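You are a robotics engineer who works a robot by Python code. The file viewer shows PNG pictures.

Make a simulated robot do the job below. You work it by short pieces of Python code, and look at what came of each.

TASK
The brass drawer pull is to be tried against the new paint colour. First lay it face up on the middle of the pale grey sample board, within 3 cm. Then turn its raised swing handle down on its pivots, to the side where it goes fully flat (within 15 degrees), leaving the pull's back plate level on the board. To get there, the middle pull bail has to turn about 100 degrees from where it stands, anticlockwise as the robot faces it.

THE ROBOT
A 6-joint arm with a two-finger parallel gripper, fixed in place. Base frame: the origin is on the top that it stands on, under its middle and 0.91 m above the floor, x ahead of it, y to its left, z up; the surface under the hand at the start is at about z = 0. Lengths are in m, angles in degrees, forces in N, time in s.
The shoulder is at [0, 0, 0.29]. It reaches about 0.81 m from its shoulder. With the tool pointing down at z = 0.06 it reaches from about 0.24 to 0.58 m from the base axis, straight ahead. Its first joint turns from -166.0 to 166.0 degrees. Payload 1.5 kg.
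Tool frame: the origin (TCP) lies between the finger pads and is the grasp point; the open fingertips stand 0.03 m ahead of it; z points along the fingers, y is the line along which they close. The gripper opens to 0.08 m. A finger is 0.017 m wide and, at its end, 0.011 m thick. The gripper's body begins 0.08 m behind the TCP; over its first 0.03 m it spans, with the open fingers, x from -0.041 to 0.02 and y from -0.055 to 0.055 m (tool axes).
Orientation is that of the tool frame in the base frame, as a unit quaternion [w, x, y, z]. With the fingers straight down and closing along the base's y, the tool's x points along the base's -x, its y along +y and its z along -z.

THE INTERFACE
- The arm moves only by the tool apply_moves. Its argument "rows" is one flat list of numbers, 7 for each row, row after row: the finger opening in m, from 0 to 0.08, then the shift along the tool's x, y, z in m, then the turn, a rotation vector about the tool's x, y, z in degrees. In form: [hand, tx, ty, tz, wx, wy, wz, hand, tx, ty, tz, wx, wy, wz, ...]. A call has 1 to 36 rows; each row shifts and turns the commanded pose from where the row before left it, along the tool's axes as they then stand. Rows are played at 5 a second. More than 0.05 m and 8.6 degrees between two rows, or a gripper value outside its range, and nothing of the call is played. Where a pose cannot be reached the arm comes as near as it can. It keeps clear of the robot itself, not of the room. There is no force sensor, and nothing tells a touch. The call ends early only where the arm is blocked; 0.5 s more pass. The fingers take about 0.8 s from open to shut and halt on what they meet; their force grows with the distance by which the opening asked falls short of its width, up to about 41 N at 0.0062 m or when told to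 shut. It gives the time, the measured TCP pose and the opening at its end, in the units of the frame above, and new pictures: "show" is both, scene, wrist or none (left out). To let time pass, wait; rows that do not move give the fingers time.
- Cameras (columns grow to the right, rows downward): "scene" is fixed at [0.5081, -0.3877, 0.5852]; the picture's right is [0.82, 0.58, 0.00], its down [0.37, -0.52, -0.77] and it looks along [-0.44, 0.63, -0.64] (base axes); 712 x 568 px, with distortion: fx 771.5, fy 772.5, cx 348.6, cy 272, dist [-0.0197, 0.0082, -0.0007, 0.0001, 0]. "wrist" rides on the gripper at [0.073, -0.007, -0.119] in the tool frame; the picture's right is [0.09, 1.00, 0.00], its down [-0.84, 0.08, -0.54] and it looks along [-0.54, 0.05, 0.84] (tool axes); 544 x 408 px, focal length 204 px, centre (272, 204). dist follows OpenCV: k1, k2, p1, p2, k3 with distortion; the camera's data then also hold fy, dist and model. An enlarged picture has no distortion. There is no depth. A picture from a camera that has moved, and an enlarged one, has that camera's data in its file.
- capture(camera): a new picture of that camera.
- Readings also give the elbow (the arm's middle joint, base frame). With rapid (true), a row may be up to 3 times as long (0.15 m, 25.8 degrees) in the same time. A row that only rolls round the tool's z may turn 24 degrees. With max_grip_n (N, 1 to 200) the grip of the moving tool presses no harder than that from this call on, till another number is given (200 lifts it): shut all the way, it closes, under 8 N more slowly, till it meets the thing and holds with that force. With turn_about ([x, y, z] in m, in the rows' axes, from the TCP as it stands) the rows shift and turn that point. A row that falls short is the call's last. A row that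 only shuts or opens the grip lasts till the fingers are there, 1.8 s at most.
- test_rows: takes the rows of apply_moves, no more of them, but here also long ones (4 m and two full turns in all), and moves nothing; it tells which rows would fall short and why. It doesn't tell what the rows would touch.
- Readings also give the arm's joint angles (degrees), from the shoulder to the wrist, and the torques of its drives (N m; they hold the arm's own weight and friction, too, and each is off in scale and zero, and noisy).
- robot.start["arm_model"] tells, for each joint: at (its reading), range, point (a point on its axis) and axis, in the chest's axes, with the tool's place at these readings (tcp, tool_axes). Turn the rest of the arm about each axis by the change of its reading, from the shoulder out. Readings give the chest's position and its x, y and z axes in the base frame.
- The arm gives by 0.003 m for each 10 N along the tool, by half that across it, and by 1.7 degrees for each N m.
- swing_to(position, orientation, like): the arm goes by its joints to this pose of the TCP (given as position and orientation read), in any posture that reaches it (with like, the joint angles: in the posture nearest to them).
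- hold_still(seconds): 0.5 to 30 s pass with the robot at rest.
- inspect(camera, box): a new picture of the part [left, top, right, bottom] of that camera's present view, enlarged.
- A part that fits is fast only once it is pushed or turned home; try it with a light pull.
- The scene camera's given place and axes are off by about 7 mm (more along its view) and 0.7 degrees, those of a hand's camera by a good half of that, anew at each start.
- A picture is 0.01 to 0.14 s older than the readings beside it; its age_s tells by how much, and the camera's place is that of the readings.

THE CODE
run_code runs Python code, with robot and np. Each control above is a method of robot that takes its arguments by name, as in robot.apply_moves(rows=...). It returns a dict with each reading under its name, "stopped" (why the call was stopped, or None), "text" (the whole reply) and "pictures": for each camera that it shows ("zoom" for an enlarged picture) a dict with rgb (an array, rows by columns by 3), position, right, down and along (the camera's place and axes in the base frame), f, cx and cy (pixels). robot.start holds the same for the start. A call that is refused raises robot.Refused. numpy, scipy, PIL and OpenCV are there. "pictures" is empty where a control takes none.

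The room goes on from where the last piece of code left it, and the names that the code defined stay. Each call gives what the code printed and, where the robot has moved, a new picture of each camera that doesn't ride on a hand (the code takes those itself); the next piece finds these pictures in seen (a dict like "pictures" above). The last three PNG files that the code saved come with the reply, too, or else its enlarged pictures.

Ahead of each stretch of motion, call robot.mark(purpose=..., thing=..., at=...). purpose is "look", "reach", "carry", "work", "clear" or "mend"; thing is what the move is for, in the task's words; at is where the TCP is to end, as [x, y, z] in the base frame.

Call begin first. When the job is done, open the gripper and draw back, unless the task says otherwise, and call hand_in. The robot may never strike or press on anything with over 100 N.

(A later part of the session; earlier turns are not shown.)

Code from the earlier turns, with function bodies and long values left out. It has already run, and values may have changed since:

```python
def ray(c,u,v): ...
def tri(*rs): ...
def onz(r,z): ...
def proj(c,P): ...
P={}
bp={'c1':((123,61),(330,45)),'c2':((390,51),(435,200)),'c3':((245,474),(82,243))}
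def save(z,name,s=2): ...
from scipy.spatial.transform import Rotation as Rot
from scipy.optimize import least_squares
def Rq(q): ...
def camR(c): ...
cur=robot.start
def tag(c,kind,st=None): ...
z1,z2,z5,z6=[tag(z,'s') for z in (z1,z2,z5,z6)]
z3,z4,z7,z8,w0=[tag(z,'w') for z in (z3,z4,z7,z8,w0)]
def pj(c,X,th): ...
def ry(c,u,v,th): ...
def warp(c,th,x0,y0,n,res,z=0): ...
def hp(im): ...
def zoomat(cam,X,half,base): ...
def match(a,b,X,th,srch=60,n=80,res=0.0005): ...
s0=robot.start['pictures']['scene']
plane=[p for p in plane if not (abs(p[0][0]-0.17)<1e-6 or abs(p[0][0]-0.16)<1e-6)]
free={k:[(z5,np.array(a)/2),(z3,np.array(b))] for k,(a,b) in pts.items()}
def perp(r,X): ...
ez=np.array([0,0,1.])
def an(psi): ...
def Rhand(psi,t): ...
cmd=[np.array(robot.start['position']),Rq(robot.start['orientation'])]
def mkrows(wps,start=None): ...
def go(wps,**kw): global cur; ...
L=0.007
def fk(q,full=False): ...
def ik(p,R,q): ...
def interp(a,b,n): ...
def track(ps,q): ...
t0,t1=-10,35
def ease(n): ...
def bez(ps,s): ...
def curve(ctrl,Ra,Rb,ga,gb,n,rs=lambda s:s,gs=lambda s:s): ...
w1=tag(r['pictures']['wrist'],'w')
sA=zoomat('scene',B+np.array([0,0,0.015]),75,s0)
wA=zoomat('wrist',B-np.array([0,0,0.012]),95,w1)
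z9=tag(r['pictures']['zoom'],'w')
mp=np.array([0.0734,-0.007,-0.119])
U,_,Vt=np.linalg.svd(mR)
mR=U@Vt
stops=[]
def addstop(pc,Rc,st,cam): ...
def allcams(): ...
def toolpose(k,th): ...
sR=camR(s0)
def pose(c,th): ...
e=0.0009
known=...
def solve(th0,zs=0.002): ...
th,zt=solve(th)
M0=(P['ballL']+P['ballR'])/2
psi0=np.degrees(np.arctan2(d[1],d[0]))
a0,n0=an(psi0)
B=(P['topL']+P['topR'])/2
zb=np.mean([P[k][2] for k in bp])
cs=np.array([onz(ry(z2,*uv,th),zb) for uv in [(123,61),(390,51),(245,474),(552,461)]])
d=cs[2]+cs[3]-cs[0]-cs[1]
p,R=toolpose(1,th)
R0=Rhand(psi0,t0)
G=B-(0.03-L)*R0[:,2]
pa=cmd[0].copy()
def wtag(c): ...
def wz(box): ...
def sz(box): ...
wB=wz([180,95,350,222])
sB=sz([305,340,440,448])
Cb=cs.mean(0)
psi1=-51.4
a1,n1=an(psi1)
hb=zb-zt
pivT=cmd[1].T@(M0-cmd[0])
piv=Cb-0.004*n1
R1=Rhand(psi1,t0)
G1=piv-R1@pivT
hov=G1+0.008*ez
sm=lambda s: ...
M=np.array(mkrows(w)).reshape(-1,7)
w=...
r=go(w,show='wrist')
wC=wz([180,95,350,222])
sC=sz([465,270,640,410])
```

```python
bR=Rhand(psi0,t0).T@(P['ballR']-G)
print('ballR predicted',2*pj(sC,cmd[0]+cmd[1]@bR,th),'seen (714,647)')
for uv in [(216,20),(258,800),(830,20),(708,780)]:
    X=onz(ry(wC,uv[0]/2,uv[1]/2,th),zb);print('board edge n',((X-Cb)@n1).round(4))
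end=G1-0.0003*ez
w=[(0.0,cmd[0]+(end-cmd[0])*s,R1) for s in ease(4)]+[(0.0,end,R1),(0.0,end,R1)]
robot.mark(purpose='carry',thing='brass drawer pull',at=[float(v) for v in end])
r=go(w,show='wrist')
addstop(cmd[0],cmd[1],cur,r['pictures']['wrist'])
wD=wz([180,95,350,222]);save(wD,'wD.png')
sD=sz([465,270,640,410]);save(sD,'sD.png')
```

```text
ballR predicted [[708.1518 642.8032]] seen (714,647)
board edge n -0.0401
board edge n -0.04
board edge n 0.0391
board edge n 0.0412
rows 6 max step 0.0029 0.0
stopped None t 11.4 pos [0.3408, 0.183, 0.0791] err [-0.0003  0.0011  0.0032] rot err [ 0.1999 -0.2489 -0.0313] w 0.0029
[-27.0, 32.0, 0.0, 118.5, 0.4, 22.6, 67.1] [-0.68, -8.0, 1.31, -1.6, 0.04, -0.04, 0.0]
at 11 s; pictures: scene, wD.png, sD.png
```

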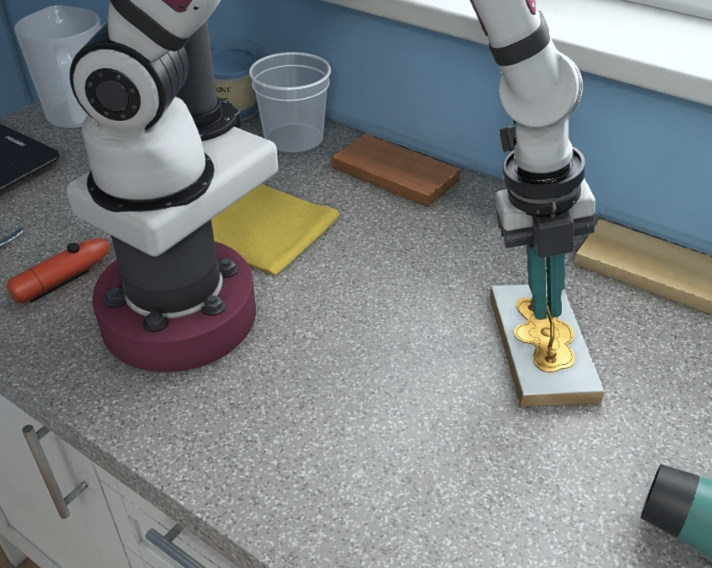

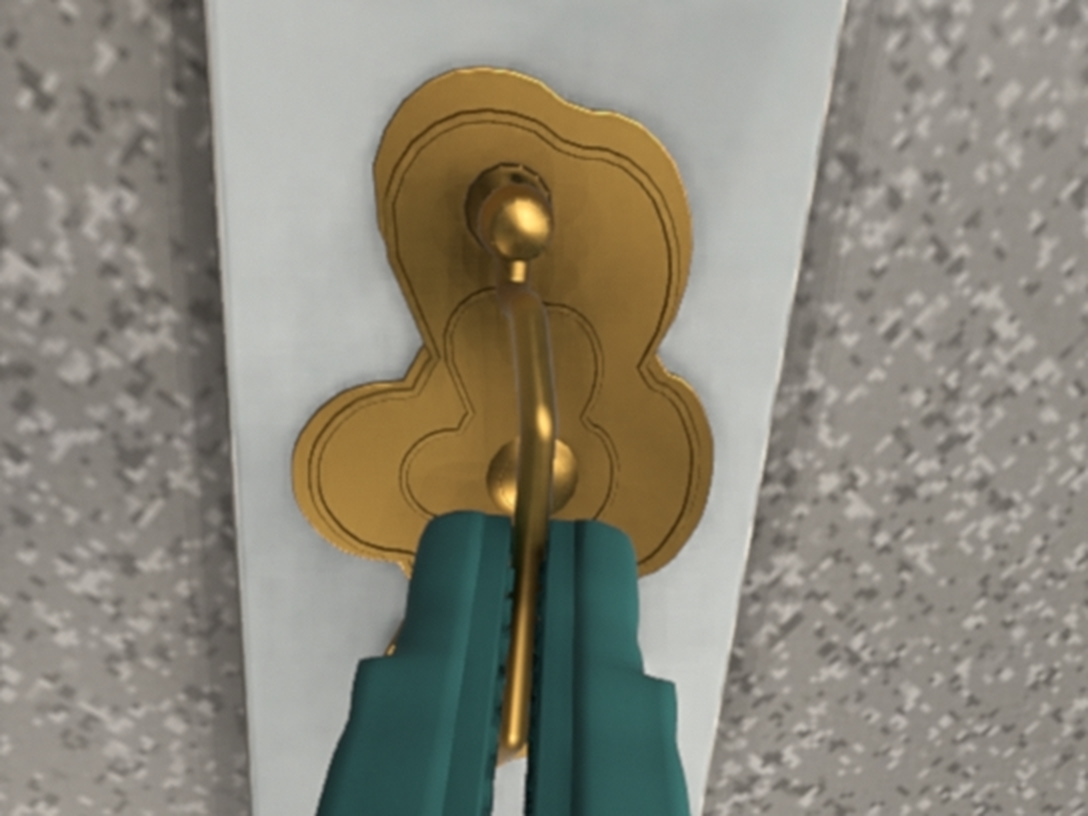

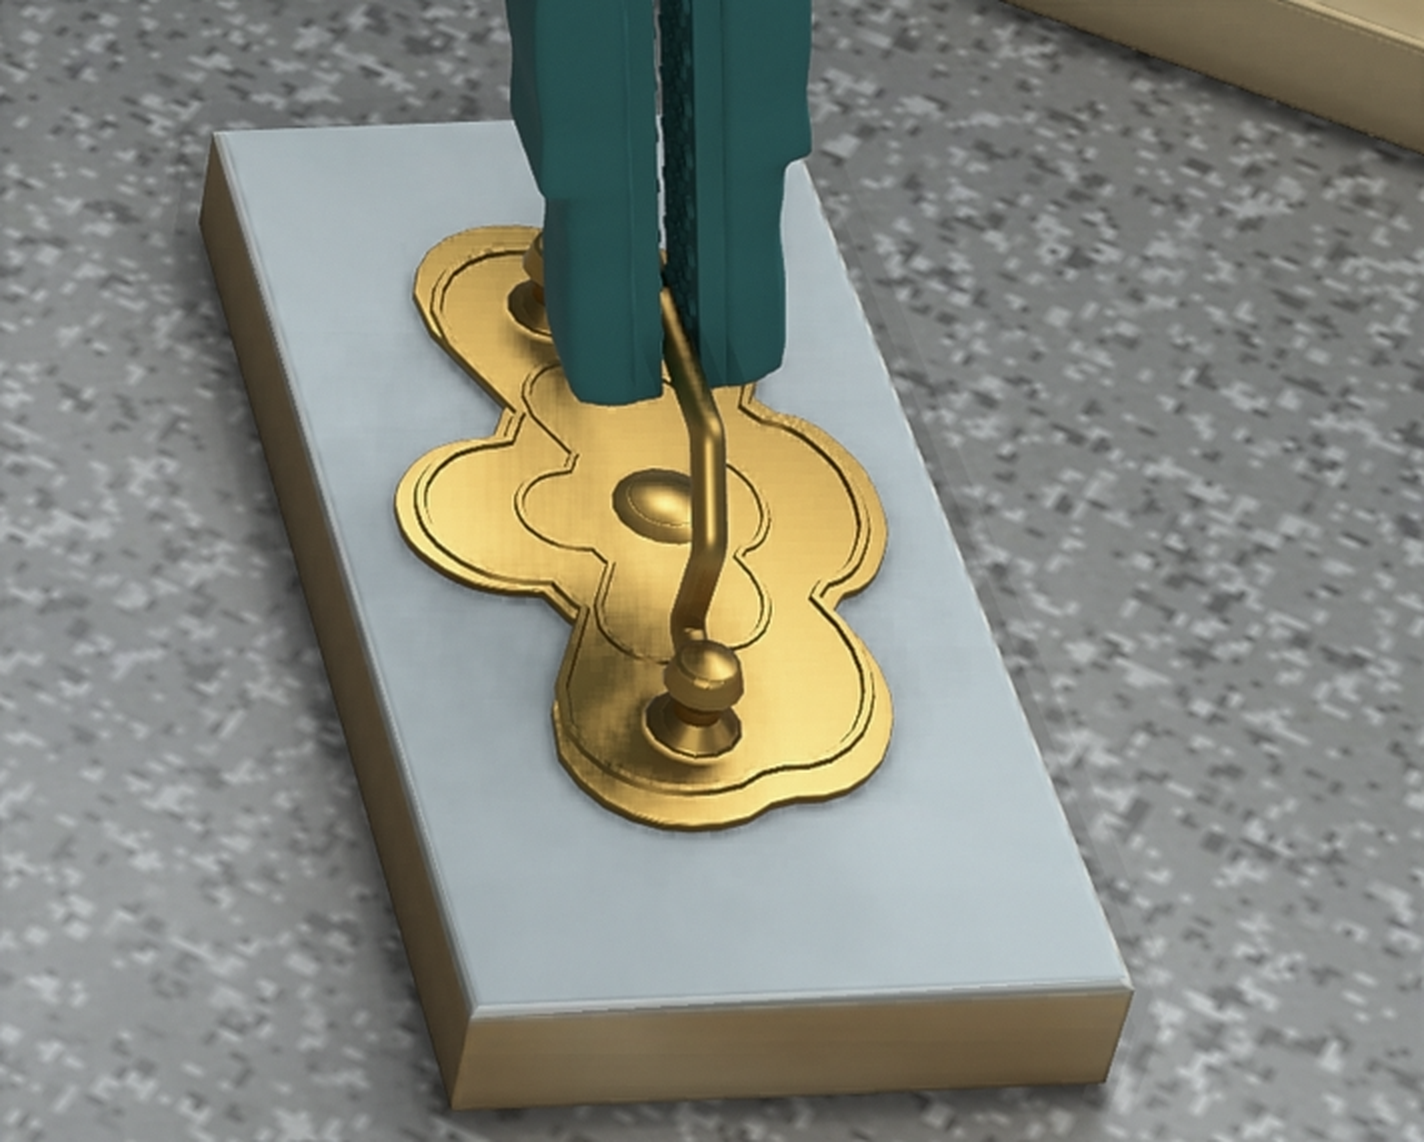

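```python
up=cmd[0]+0.001*ez
robot.mark(purpose='clear',thing='brass drawer pull',at=[float(v) for v in up])
r=go([(0.016,up,R1),(0.016,up,R1),(0.016,up,R1)],show='wrist')
addstop(cmd[0],cmd[1],cur,r['pictures']['wrist'])
wE=wz([180,95,350,222]);save(wE,'wE.png')
sE=sz([485,285,610,385]);save(sE,'sE.png')
```

```text
rows 3 max step 0.001 0.0
stopped None t 12.1 pos [0.3423, 0.1829, 0.0768] err [ 0.0012  0.001  -0.0001] rot err [-0.0059 -0.1499 -0.04  ] w 0.0161
[-27.0, 32.3, 0.0, 118.2, 0.1, 22.8, 67.2] [-0.34, -10.38, 1.34, -2.57, 0.11, -0.22, -0.08]
at 12 s; pictures: scene, wE.png, sE.png
```

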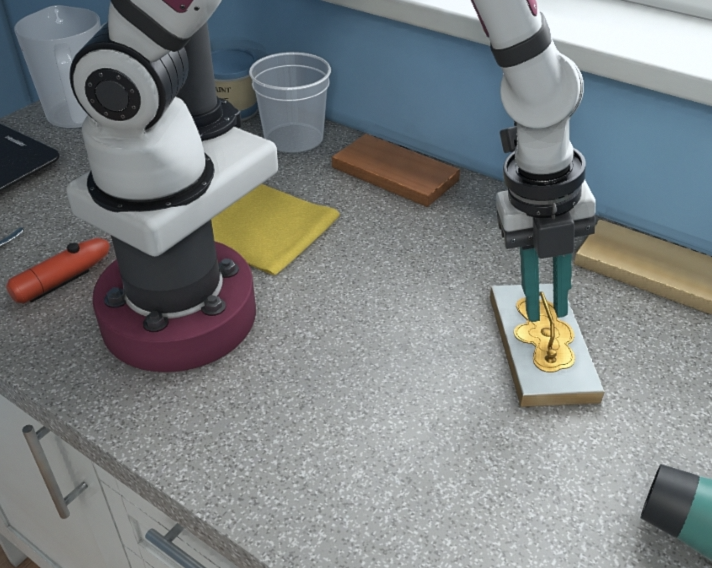

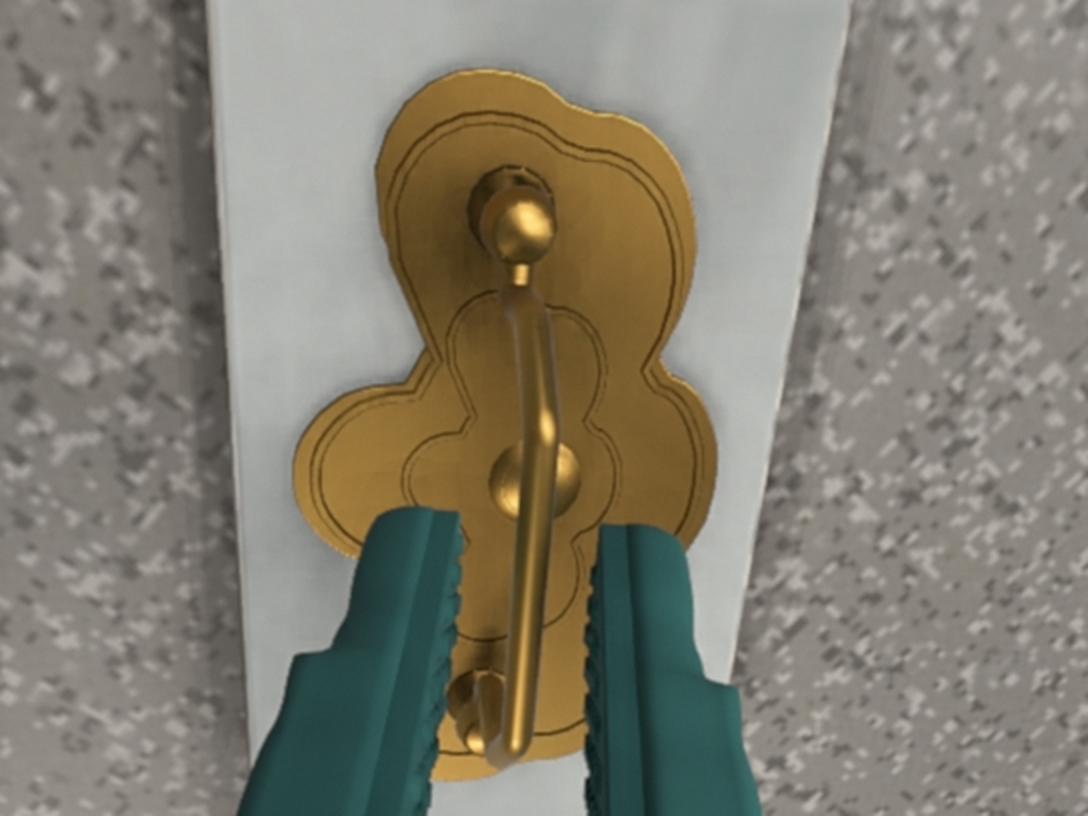

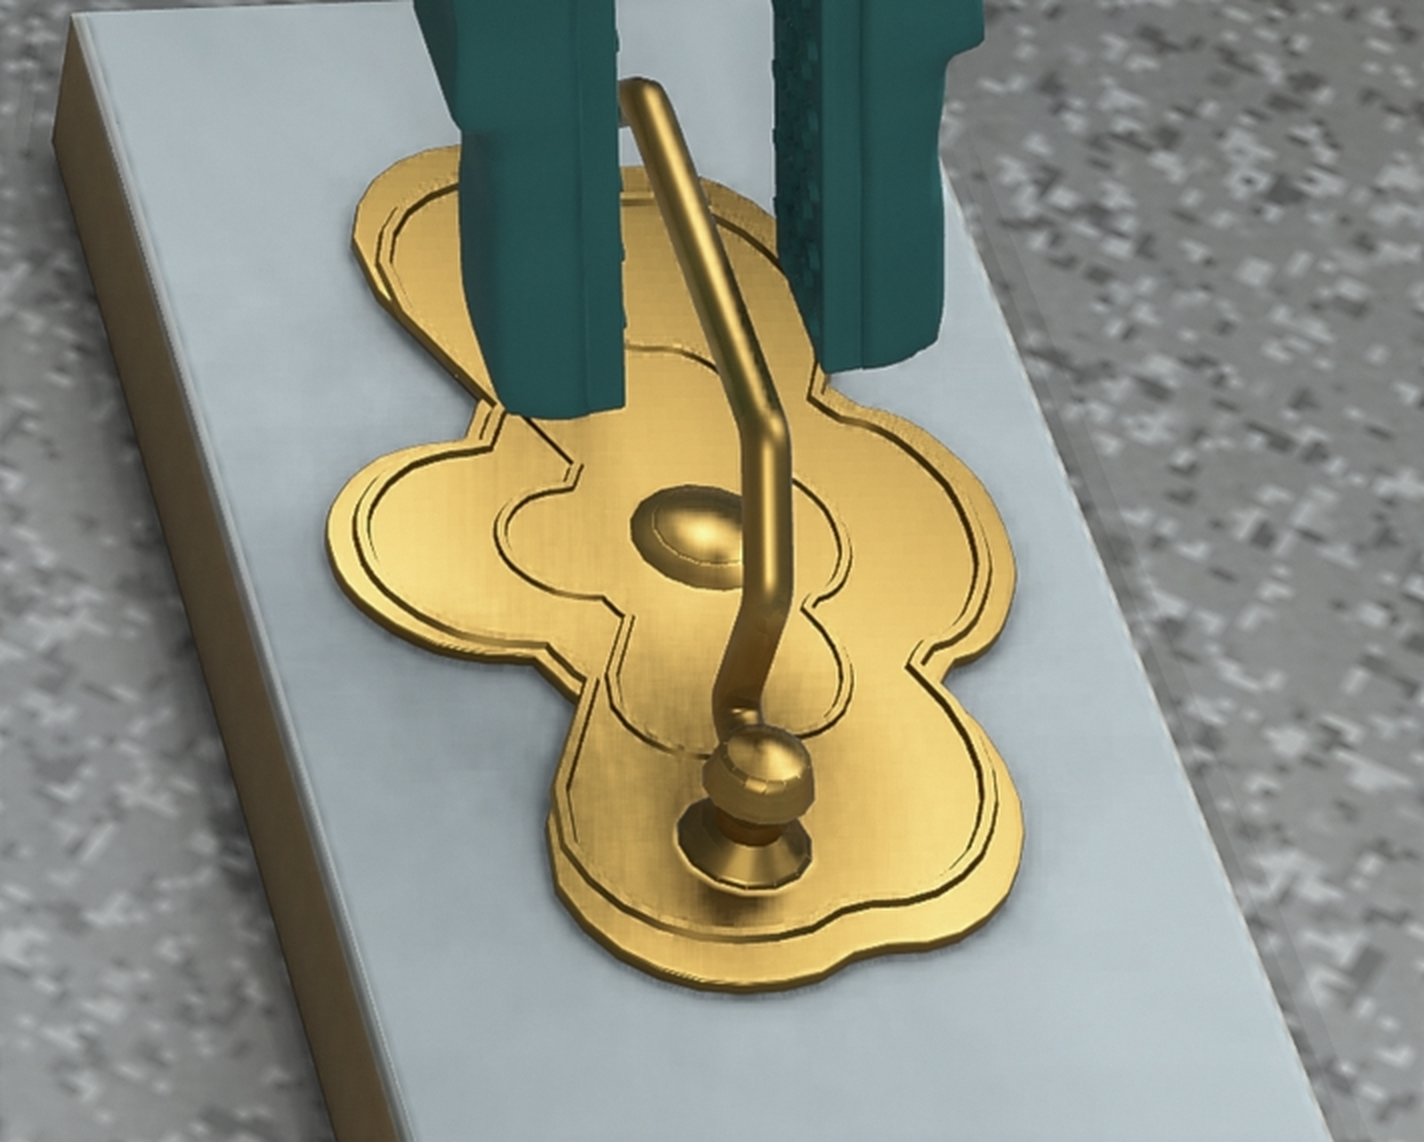

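```python
k=len(stops)-1
known+=[(k,(-0.0085,-0.008-e,0.03),sE,(625,406)),(k,(-0.0085,0.008+e,0.03),sE,(828,372)),(k,(0.0085,-0.008-e,0.03),wE,(460,512)),(k,(0.0085,0.008+e,0.03),wE,(601,523))]
free['tL2']=[(sE,np.array((640,95))/2),(wE,np.array((547,420))/2)]
free['tR2']=[(sE,np.array((768,428))/2),(wE,np.array((514,748))/2)]
free['n1']=[(sE,np.array((908,665))/2),(wE,np.array((574,538))/2)] if False else free['tL2']
del free['n1']
wE0=wtag(r['pictures']['wrist'])
for X in [(0.24,0.16),(0.28,0.12),(0.22,0.22),(0.2,0.15),(0.24,0.28),(0.3,0.07)]:
    X=np.array([*X,zt]);a=zoomat('scene',X,90,s0);b=wtag(zoomat('wrist',X,80,wE0))
    mx,d,ua,ub=match(a,b,X,th,srch=20);print(X,round(mx,2),d)
    if mx>0.8: plane.append((X,[(a,ua),(b,ub)]))
th,zt=solve(th);print(th.reshape(-1,6))
for kk in ('tL2','tR2','c1','c2','c3','ballL','topL'):
    P[kk],er=tri(*[ry(c,*uv,th) for c,uv in free[kk]]);print(kk,P[kk],np.array(er))
B2=(P['tL2']+P['tR2'])/2
pz=B2[2]-0.0259
bl=onz(ry(wE,263,113,th),pz);br=onz(ry(sE,759/2,775/2,th),pz);M2=(bl+br)/2;print('balls',bl,br,np.linalg.norm(br-bl),'pivot',M2,'bar',B2,'lean',np.degrees(np.arctan2((B2-M2)@n1,0.026)))
p,R=toolpose(k,th);cor=p+R@np.array([0,-0.008,0.03]);print('true-cmd',p-cmd[0],'corner rel pivot',(cor-M2)@a1,(cor-M2)@n1,(cor-M2)[2])
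save(sE,'sE.png',1)
```

```text
[ 0.24    0.16   -0.0004] 0.96 [-0.0001 -0.0002  0.    ]
[ 0.28    0.12   -0.0004] 0.97 [-0.0002 -0.0004  0.    ]
[ 0.22    0.22   -0.0004] 0.35 [ 0.0002 -0.0005  0.    ]
[ 0.2     0.15   -0.0004] 0.97 [ 0.     -0.0002  0.    ]
[ 0.24    0.28   -0.0004] 0.07 [0.007  0.0001 0.    ]
[ 0.3     0.07   -0.0004] 0.98 [-0.0002 -0.0005  0.    ]
cost 14.441173693812084 z -0.0005537042230328168
[[ 0.0095 -0.0071  0.0022 -0.0083  0.0009  0.0079]
 [ 0.0055  0.0069 -0.0013 -0.0025 -0.0005 -0.0019]
 [ 0.0003 -0.0003  0.     -0.0012  0.0005 -0.0008]
 [-0.0004  0.     -0.0002  0.0015 -0.0012 -0.0004]
 [-0.      0.      0.     -0.     -0.     -0.    ]
 [ 0.     -0.      0.     -0.      0.     -0.    ]
 [-0.     -0.      0.     -0.     -0.      0.    ]
 [ 0.      0.0003  0.0002  0.0007 -0.0002  0.0009]]
tL2 [0.3304 0.2045 0.0541] [0.0003 0.0003]
tR2 [0.3583 0.1686 0.0557] [0.0002 0.0002]
c1 [0.2661 0.2253 0.0164] [0.0002 0.0002]
c2 [0.3288 0.2737 0.0174] [0.0003 0.0003]
c3 [0.366  0.1007 0.0169] [0.0001 0.0001]
ballL [0.2087 0.0065 0.0102] [0.0001 0.0001 0.    ]
topL [0.225  0.0107 0.0357] [0.0002 0.0007 0.0008]
balls [0.3209 0.2169 0.029 ] [0.3681 0.1558 0.029 ] 0.07713277382361268 pivot [0.3445 0.1864 0.029 ] bar [0.3443 0.1866 0.0549] lean -0.026397466993985458
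true-cmd [0.0004 0.0009 0.0004] corner rel pivot 0.0008920169371241459 -0.007140302828926617 0.017410164574987952
at 12 s; pictures: sE.png
```

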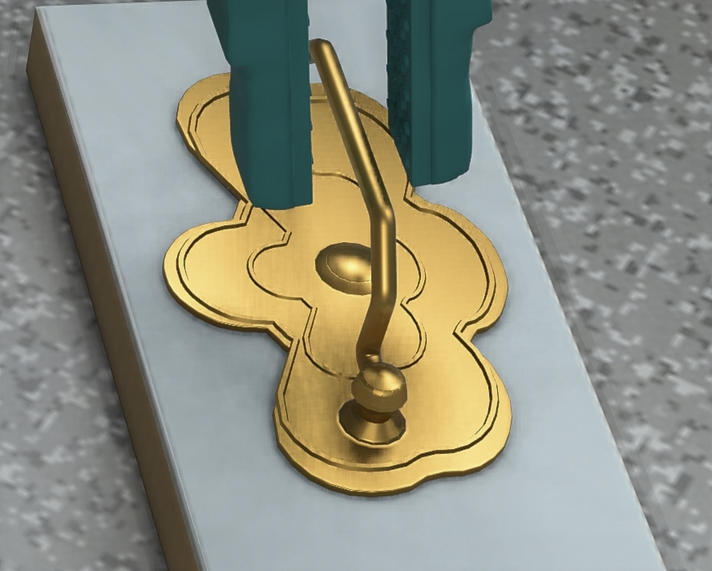

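```python
c0=np.array([-0.0071,0.018]);pc0=cmd[0].copy()
def atc(n,z): return pc0+(n-c0[0])*n1+(z-c0[1])*ez
path=[(-0.005,0.0188),(-0.001,0.0198),(0.004,0.0203),(0.009,0.0195),(0.0135,0.0173),(0.0168,0.0148),(0.0187,0.0128),(0.0195,0.0118)]
w=[(0.016,atc(*c),R1) for c in path]
robot.mark(purpose='work',thing='swing handle of the brass drawer pull',at=[float(v) for v in w[-1][1]])
r=go(w,show='wrist')
addstop(cmd[0],cmd[1],cur,r['pictures']['wrist'])
wF=wz([170,95,340,222]);save(wF,'wF.png')
sF=sz([485,285,610,385]);save(sF,'sF.png')
```

```text
rows 8 max step 0.0051 0.0
stopped None t 13.9 pos [0.3624, 0.1997, 0.072] err [0.0005 0.0012 0.0013] rot err [-0.1177 -0.0959  0.0052] w 0.0161
[-27.8, 36.2, 0.0, 111.8, -1.7, 25.8, 68.3] [-0.08, -10.31, 1.32, -2.68, 0.1, -0.31, -0.08]
at 14 s; pictures: scene, wF.png, sF.png
```

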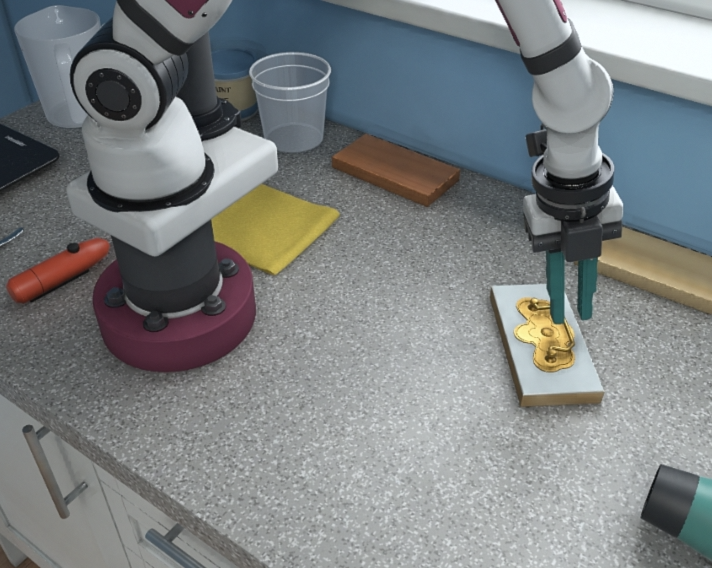

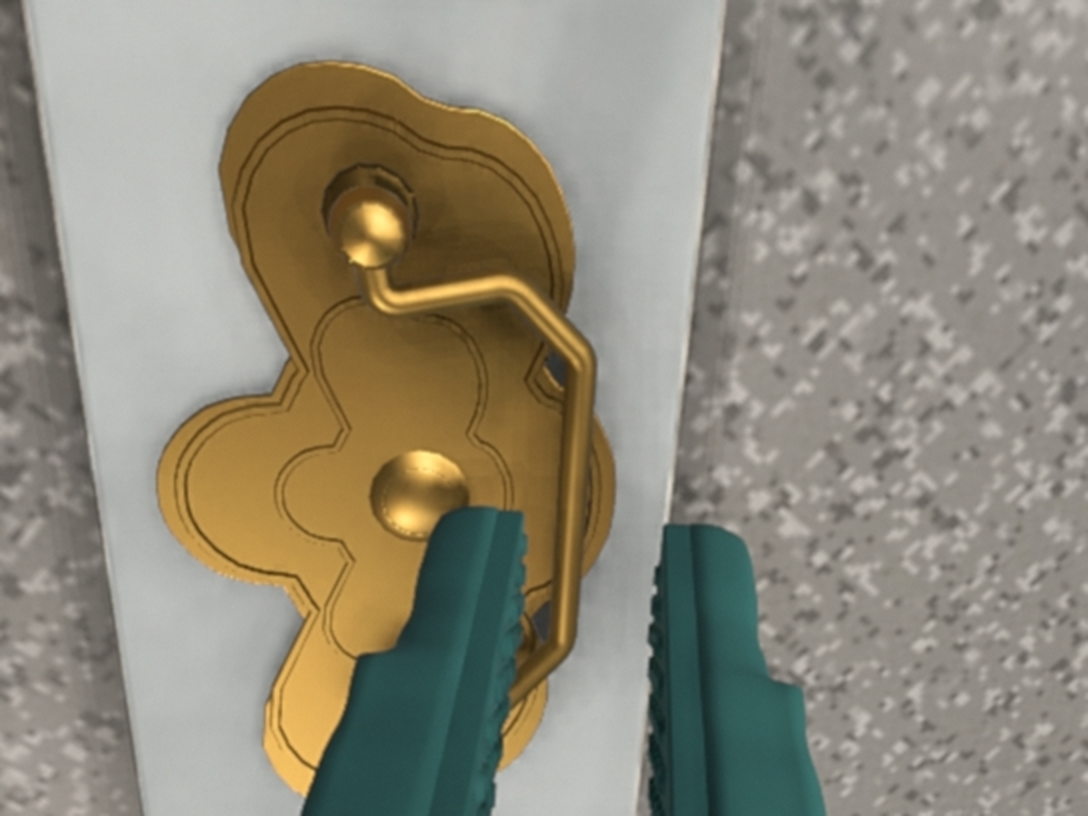

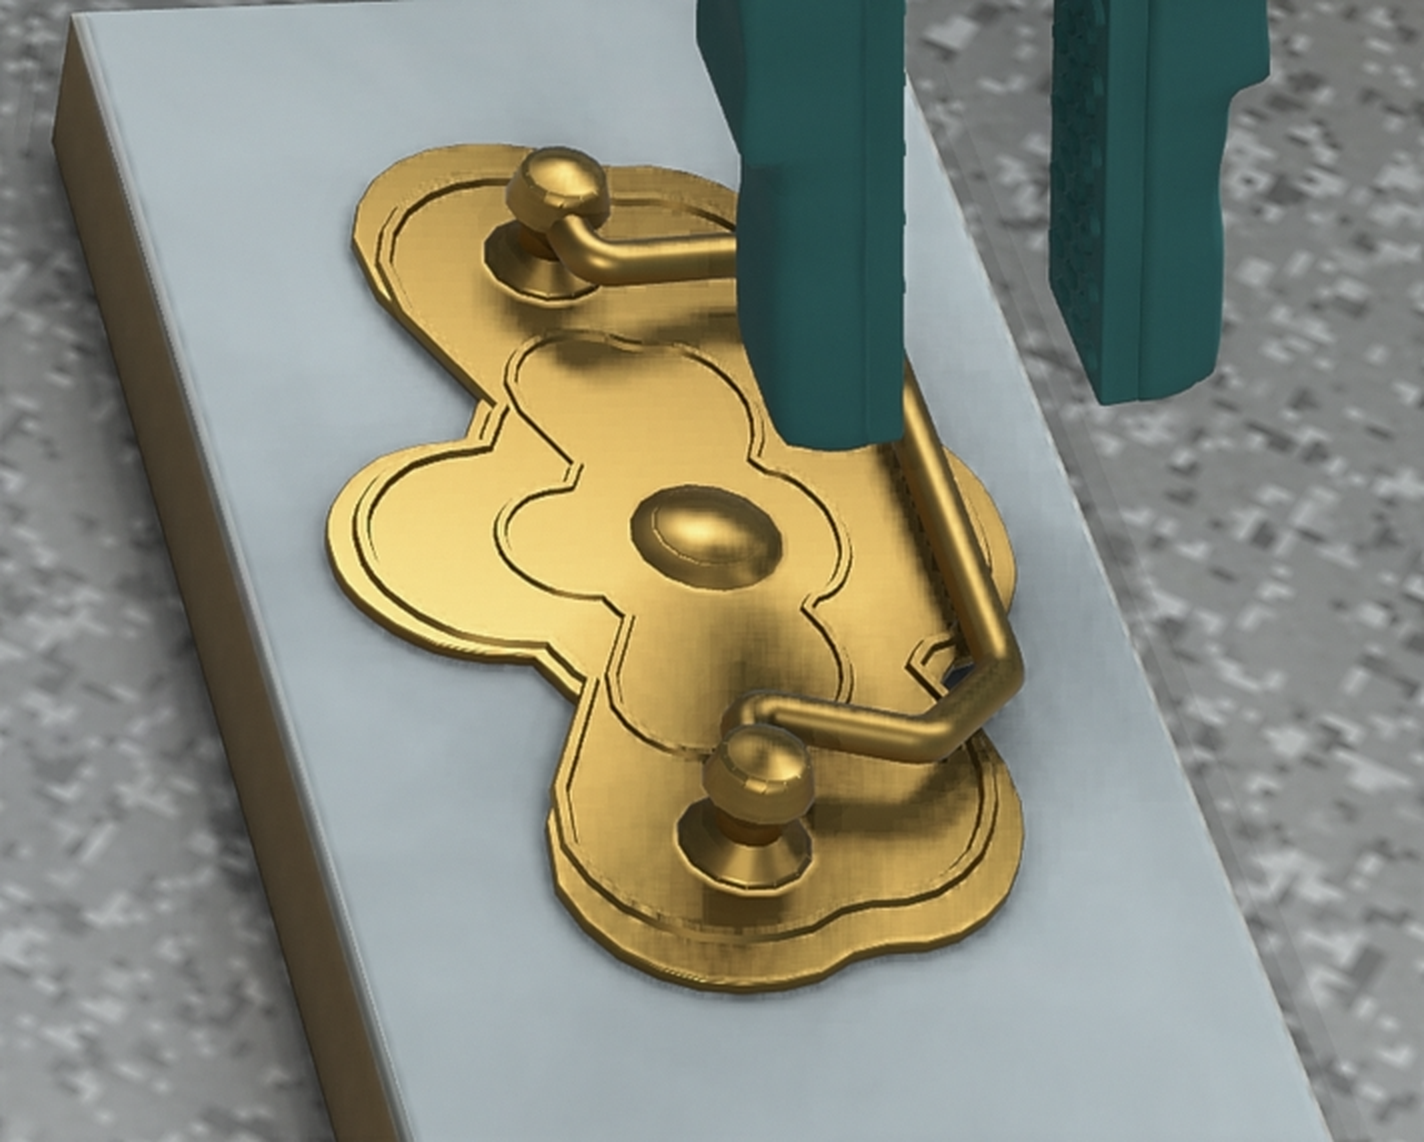

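```python
bl,er=tri(ry(sF,558/2,190/2,th),ry(wF,371/2,228/2,th));print('ballL',bl,er)
tr,er=tri(ry(sF,1003/2,665/2,th),ry(wF,563/2,648/2,th));print('topR',tr,er)
br=onz(ry(sF,759/2,775/2,th),bl[2]);M3=(bl+br)/2;ax=(br-bl)/np.linalg.norm(br-bl);nn=np.cross(ez,ax)
print('pivot',M3,'span',np.linalg.norm(br-bl),'angle tri',np.degrees(np.arctan2((tr-M3)@nn,(tr-M3)[2])))
for ang in (0,80,90,95,100,105,110):
    s=np.radians(ang);d=0.026*(np.cos(s)*ez+np.sin(s)*nn)
    print(ang,2*pj(sF,M3+0.0222*ax+d,th)[0],2*pj(wF,M3+0.0222*ax+d,th)[0],2*pj(wF,M3-0.0222*ax+d,th)[0])
print('seen scene (1003,665) [upright (768,428)], wrist (563,648),(582,357)')
dm=onz(ry(sF,706/2,537/2,th),zb+0.002);print('plate middle - board middle',dm-Cb)
save(sF,'sF.png',1)
```

```text
ballL [0.3207 0.2162 0.0285] [np.float64(0.00016000267899227242), np.float64(0.00016000267899233473)]
topR [0.3792 0.1856 0.0245] [np.float64(0.00022922967939231677), np.float64(0.0002292296793922695)]
pivot [0.3443 0.1862 0.0285] span 0.07626873856251062 angle tri 98.42873964398477
0 [762.9527 435.563 ] [377.289  772.5844] [371.84   441.0023]
80 [1008.1185  599.3151] [558.8642 679.2518] [580.8492 380.1704]
90 [1003.247   634.9807] [557.9198 662.6932] [579.2731 367.9834]
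95 [997.5295 652.9025] [555.4634 654.638 ] [576.2363 361.9806]
100 [989.6924 670.7029] [551.7536 646.8002] [571.7886 356.0895]
105 [979.8061 688.2488] [546.8486 639.2254] [566.0022 350.3445]
110 [967.9556 705.4109] [540.8106 631.9552] [558.9526 344.7772]
seen scene (1003,665) [upright (768,428)], wrist (563,648),(582,357)
plate middle - board middle [0.0016 0.0031 0.002 ]
at 14 s; pictures: sF.png
```

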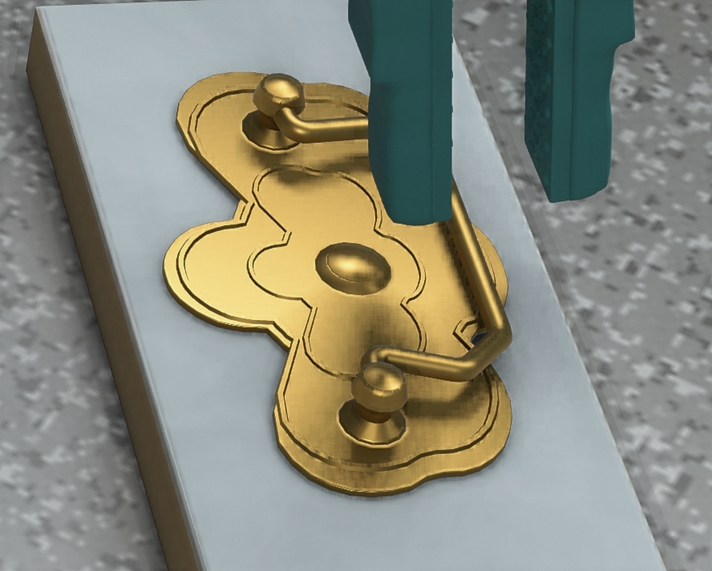

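```python
top=cmd[0]-0.11*R1[:,2]
w=[(g,cmd[0]+(top-cmd[0])*s,R1) for g,s in zip([0.016,0.026,0.04,0.054,0.068,0.08,0.08],ease(7))]
robot.mark(purpose='clear',thing='brass drawer pull',at=[float(v) for v in top])
r=go(w,show='wrist')
sG=sz([485,285,610,385]);save(sG,'sG.png')
print('change in pull picture',np.abs(sG['rgb'][300:480,200:520].astype(int)-sF['rgb'][300:480,200:520]).mean())
```

```text
rows 7 max step 0.0245 0.0
stopped None t 15.6 pos [0.3477, 0.1867, 0.1811] err [0.0008 0.0001 0.0021] rot err [-0.0554 -0.2528 -0.049 ] w 0.0798
[-27.3, 18.9, 0.0, 112.3, -8.8, 45.2, 64.7] [-0.17, -8.49, 1.27, -3.53, 0.01, -0.2, -0.06]
change in pull picture 36.25347800925926
at 16 s; pictures: scene, sG.png
```

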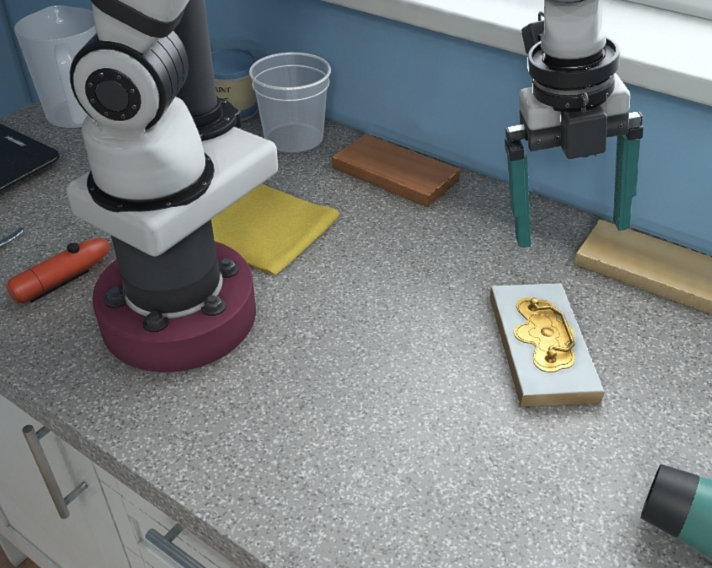

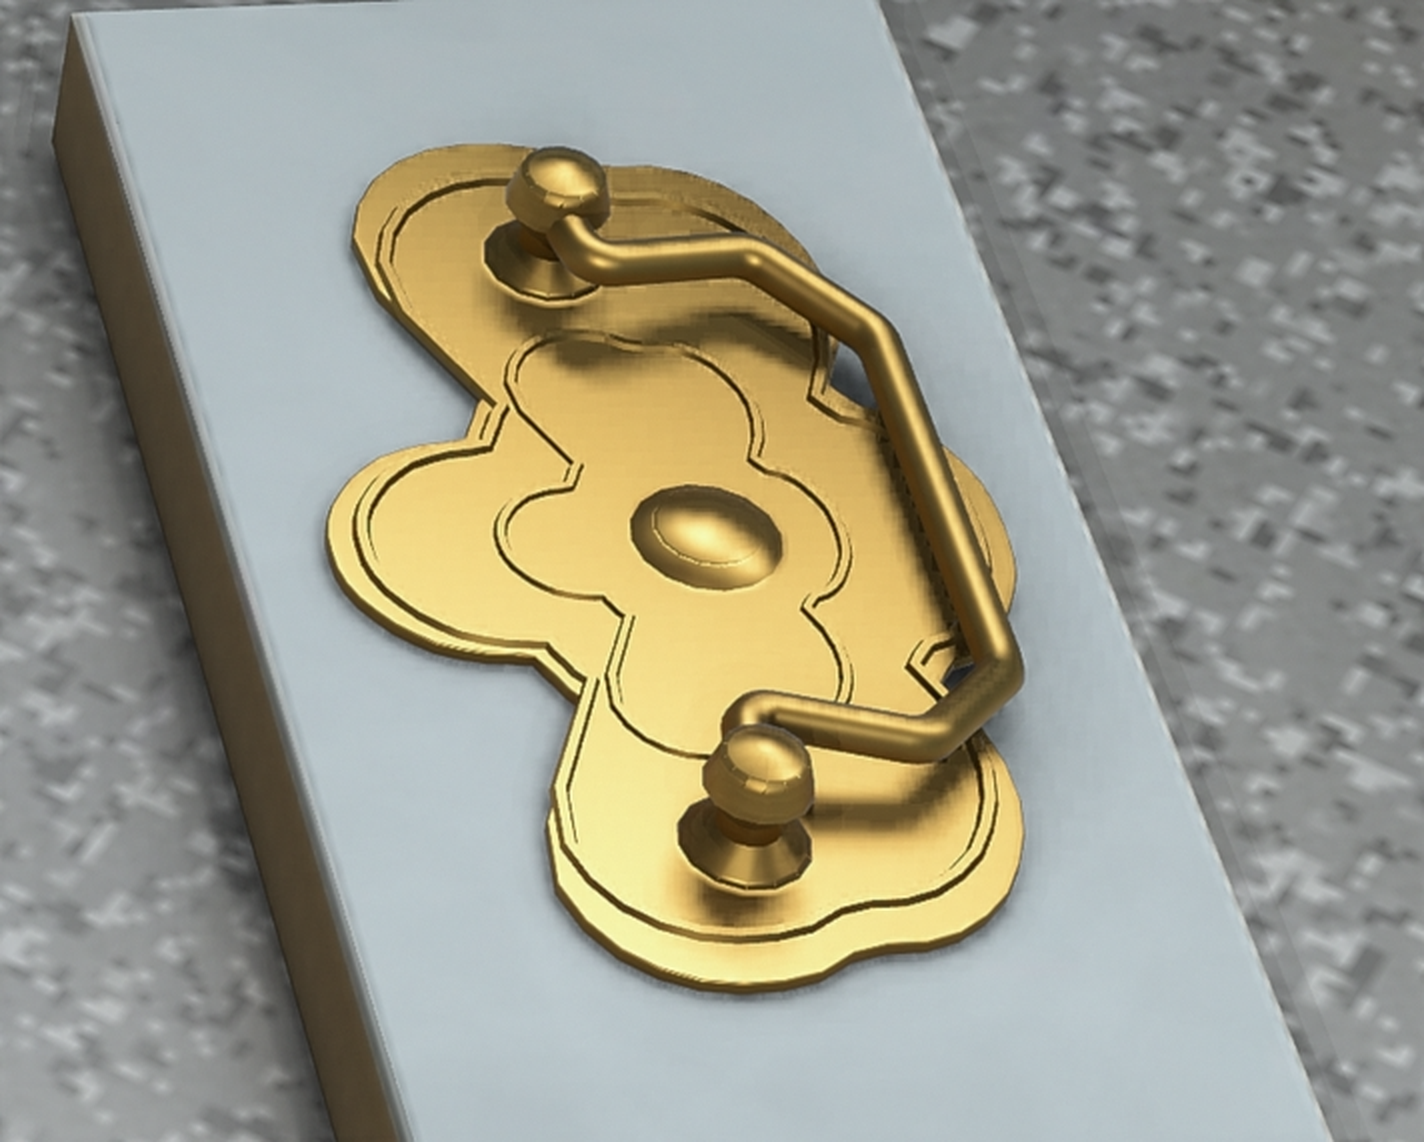

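Request:
hand_in()

```text
Handed in.
```

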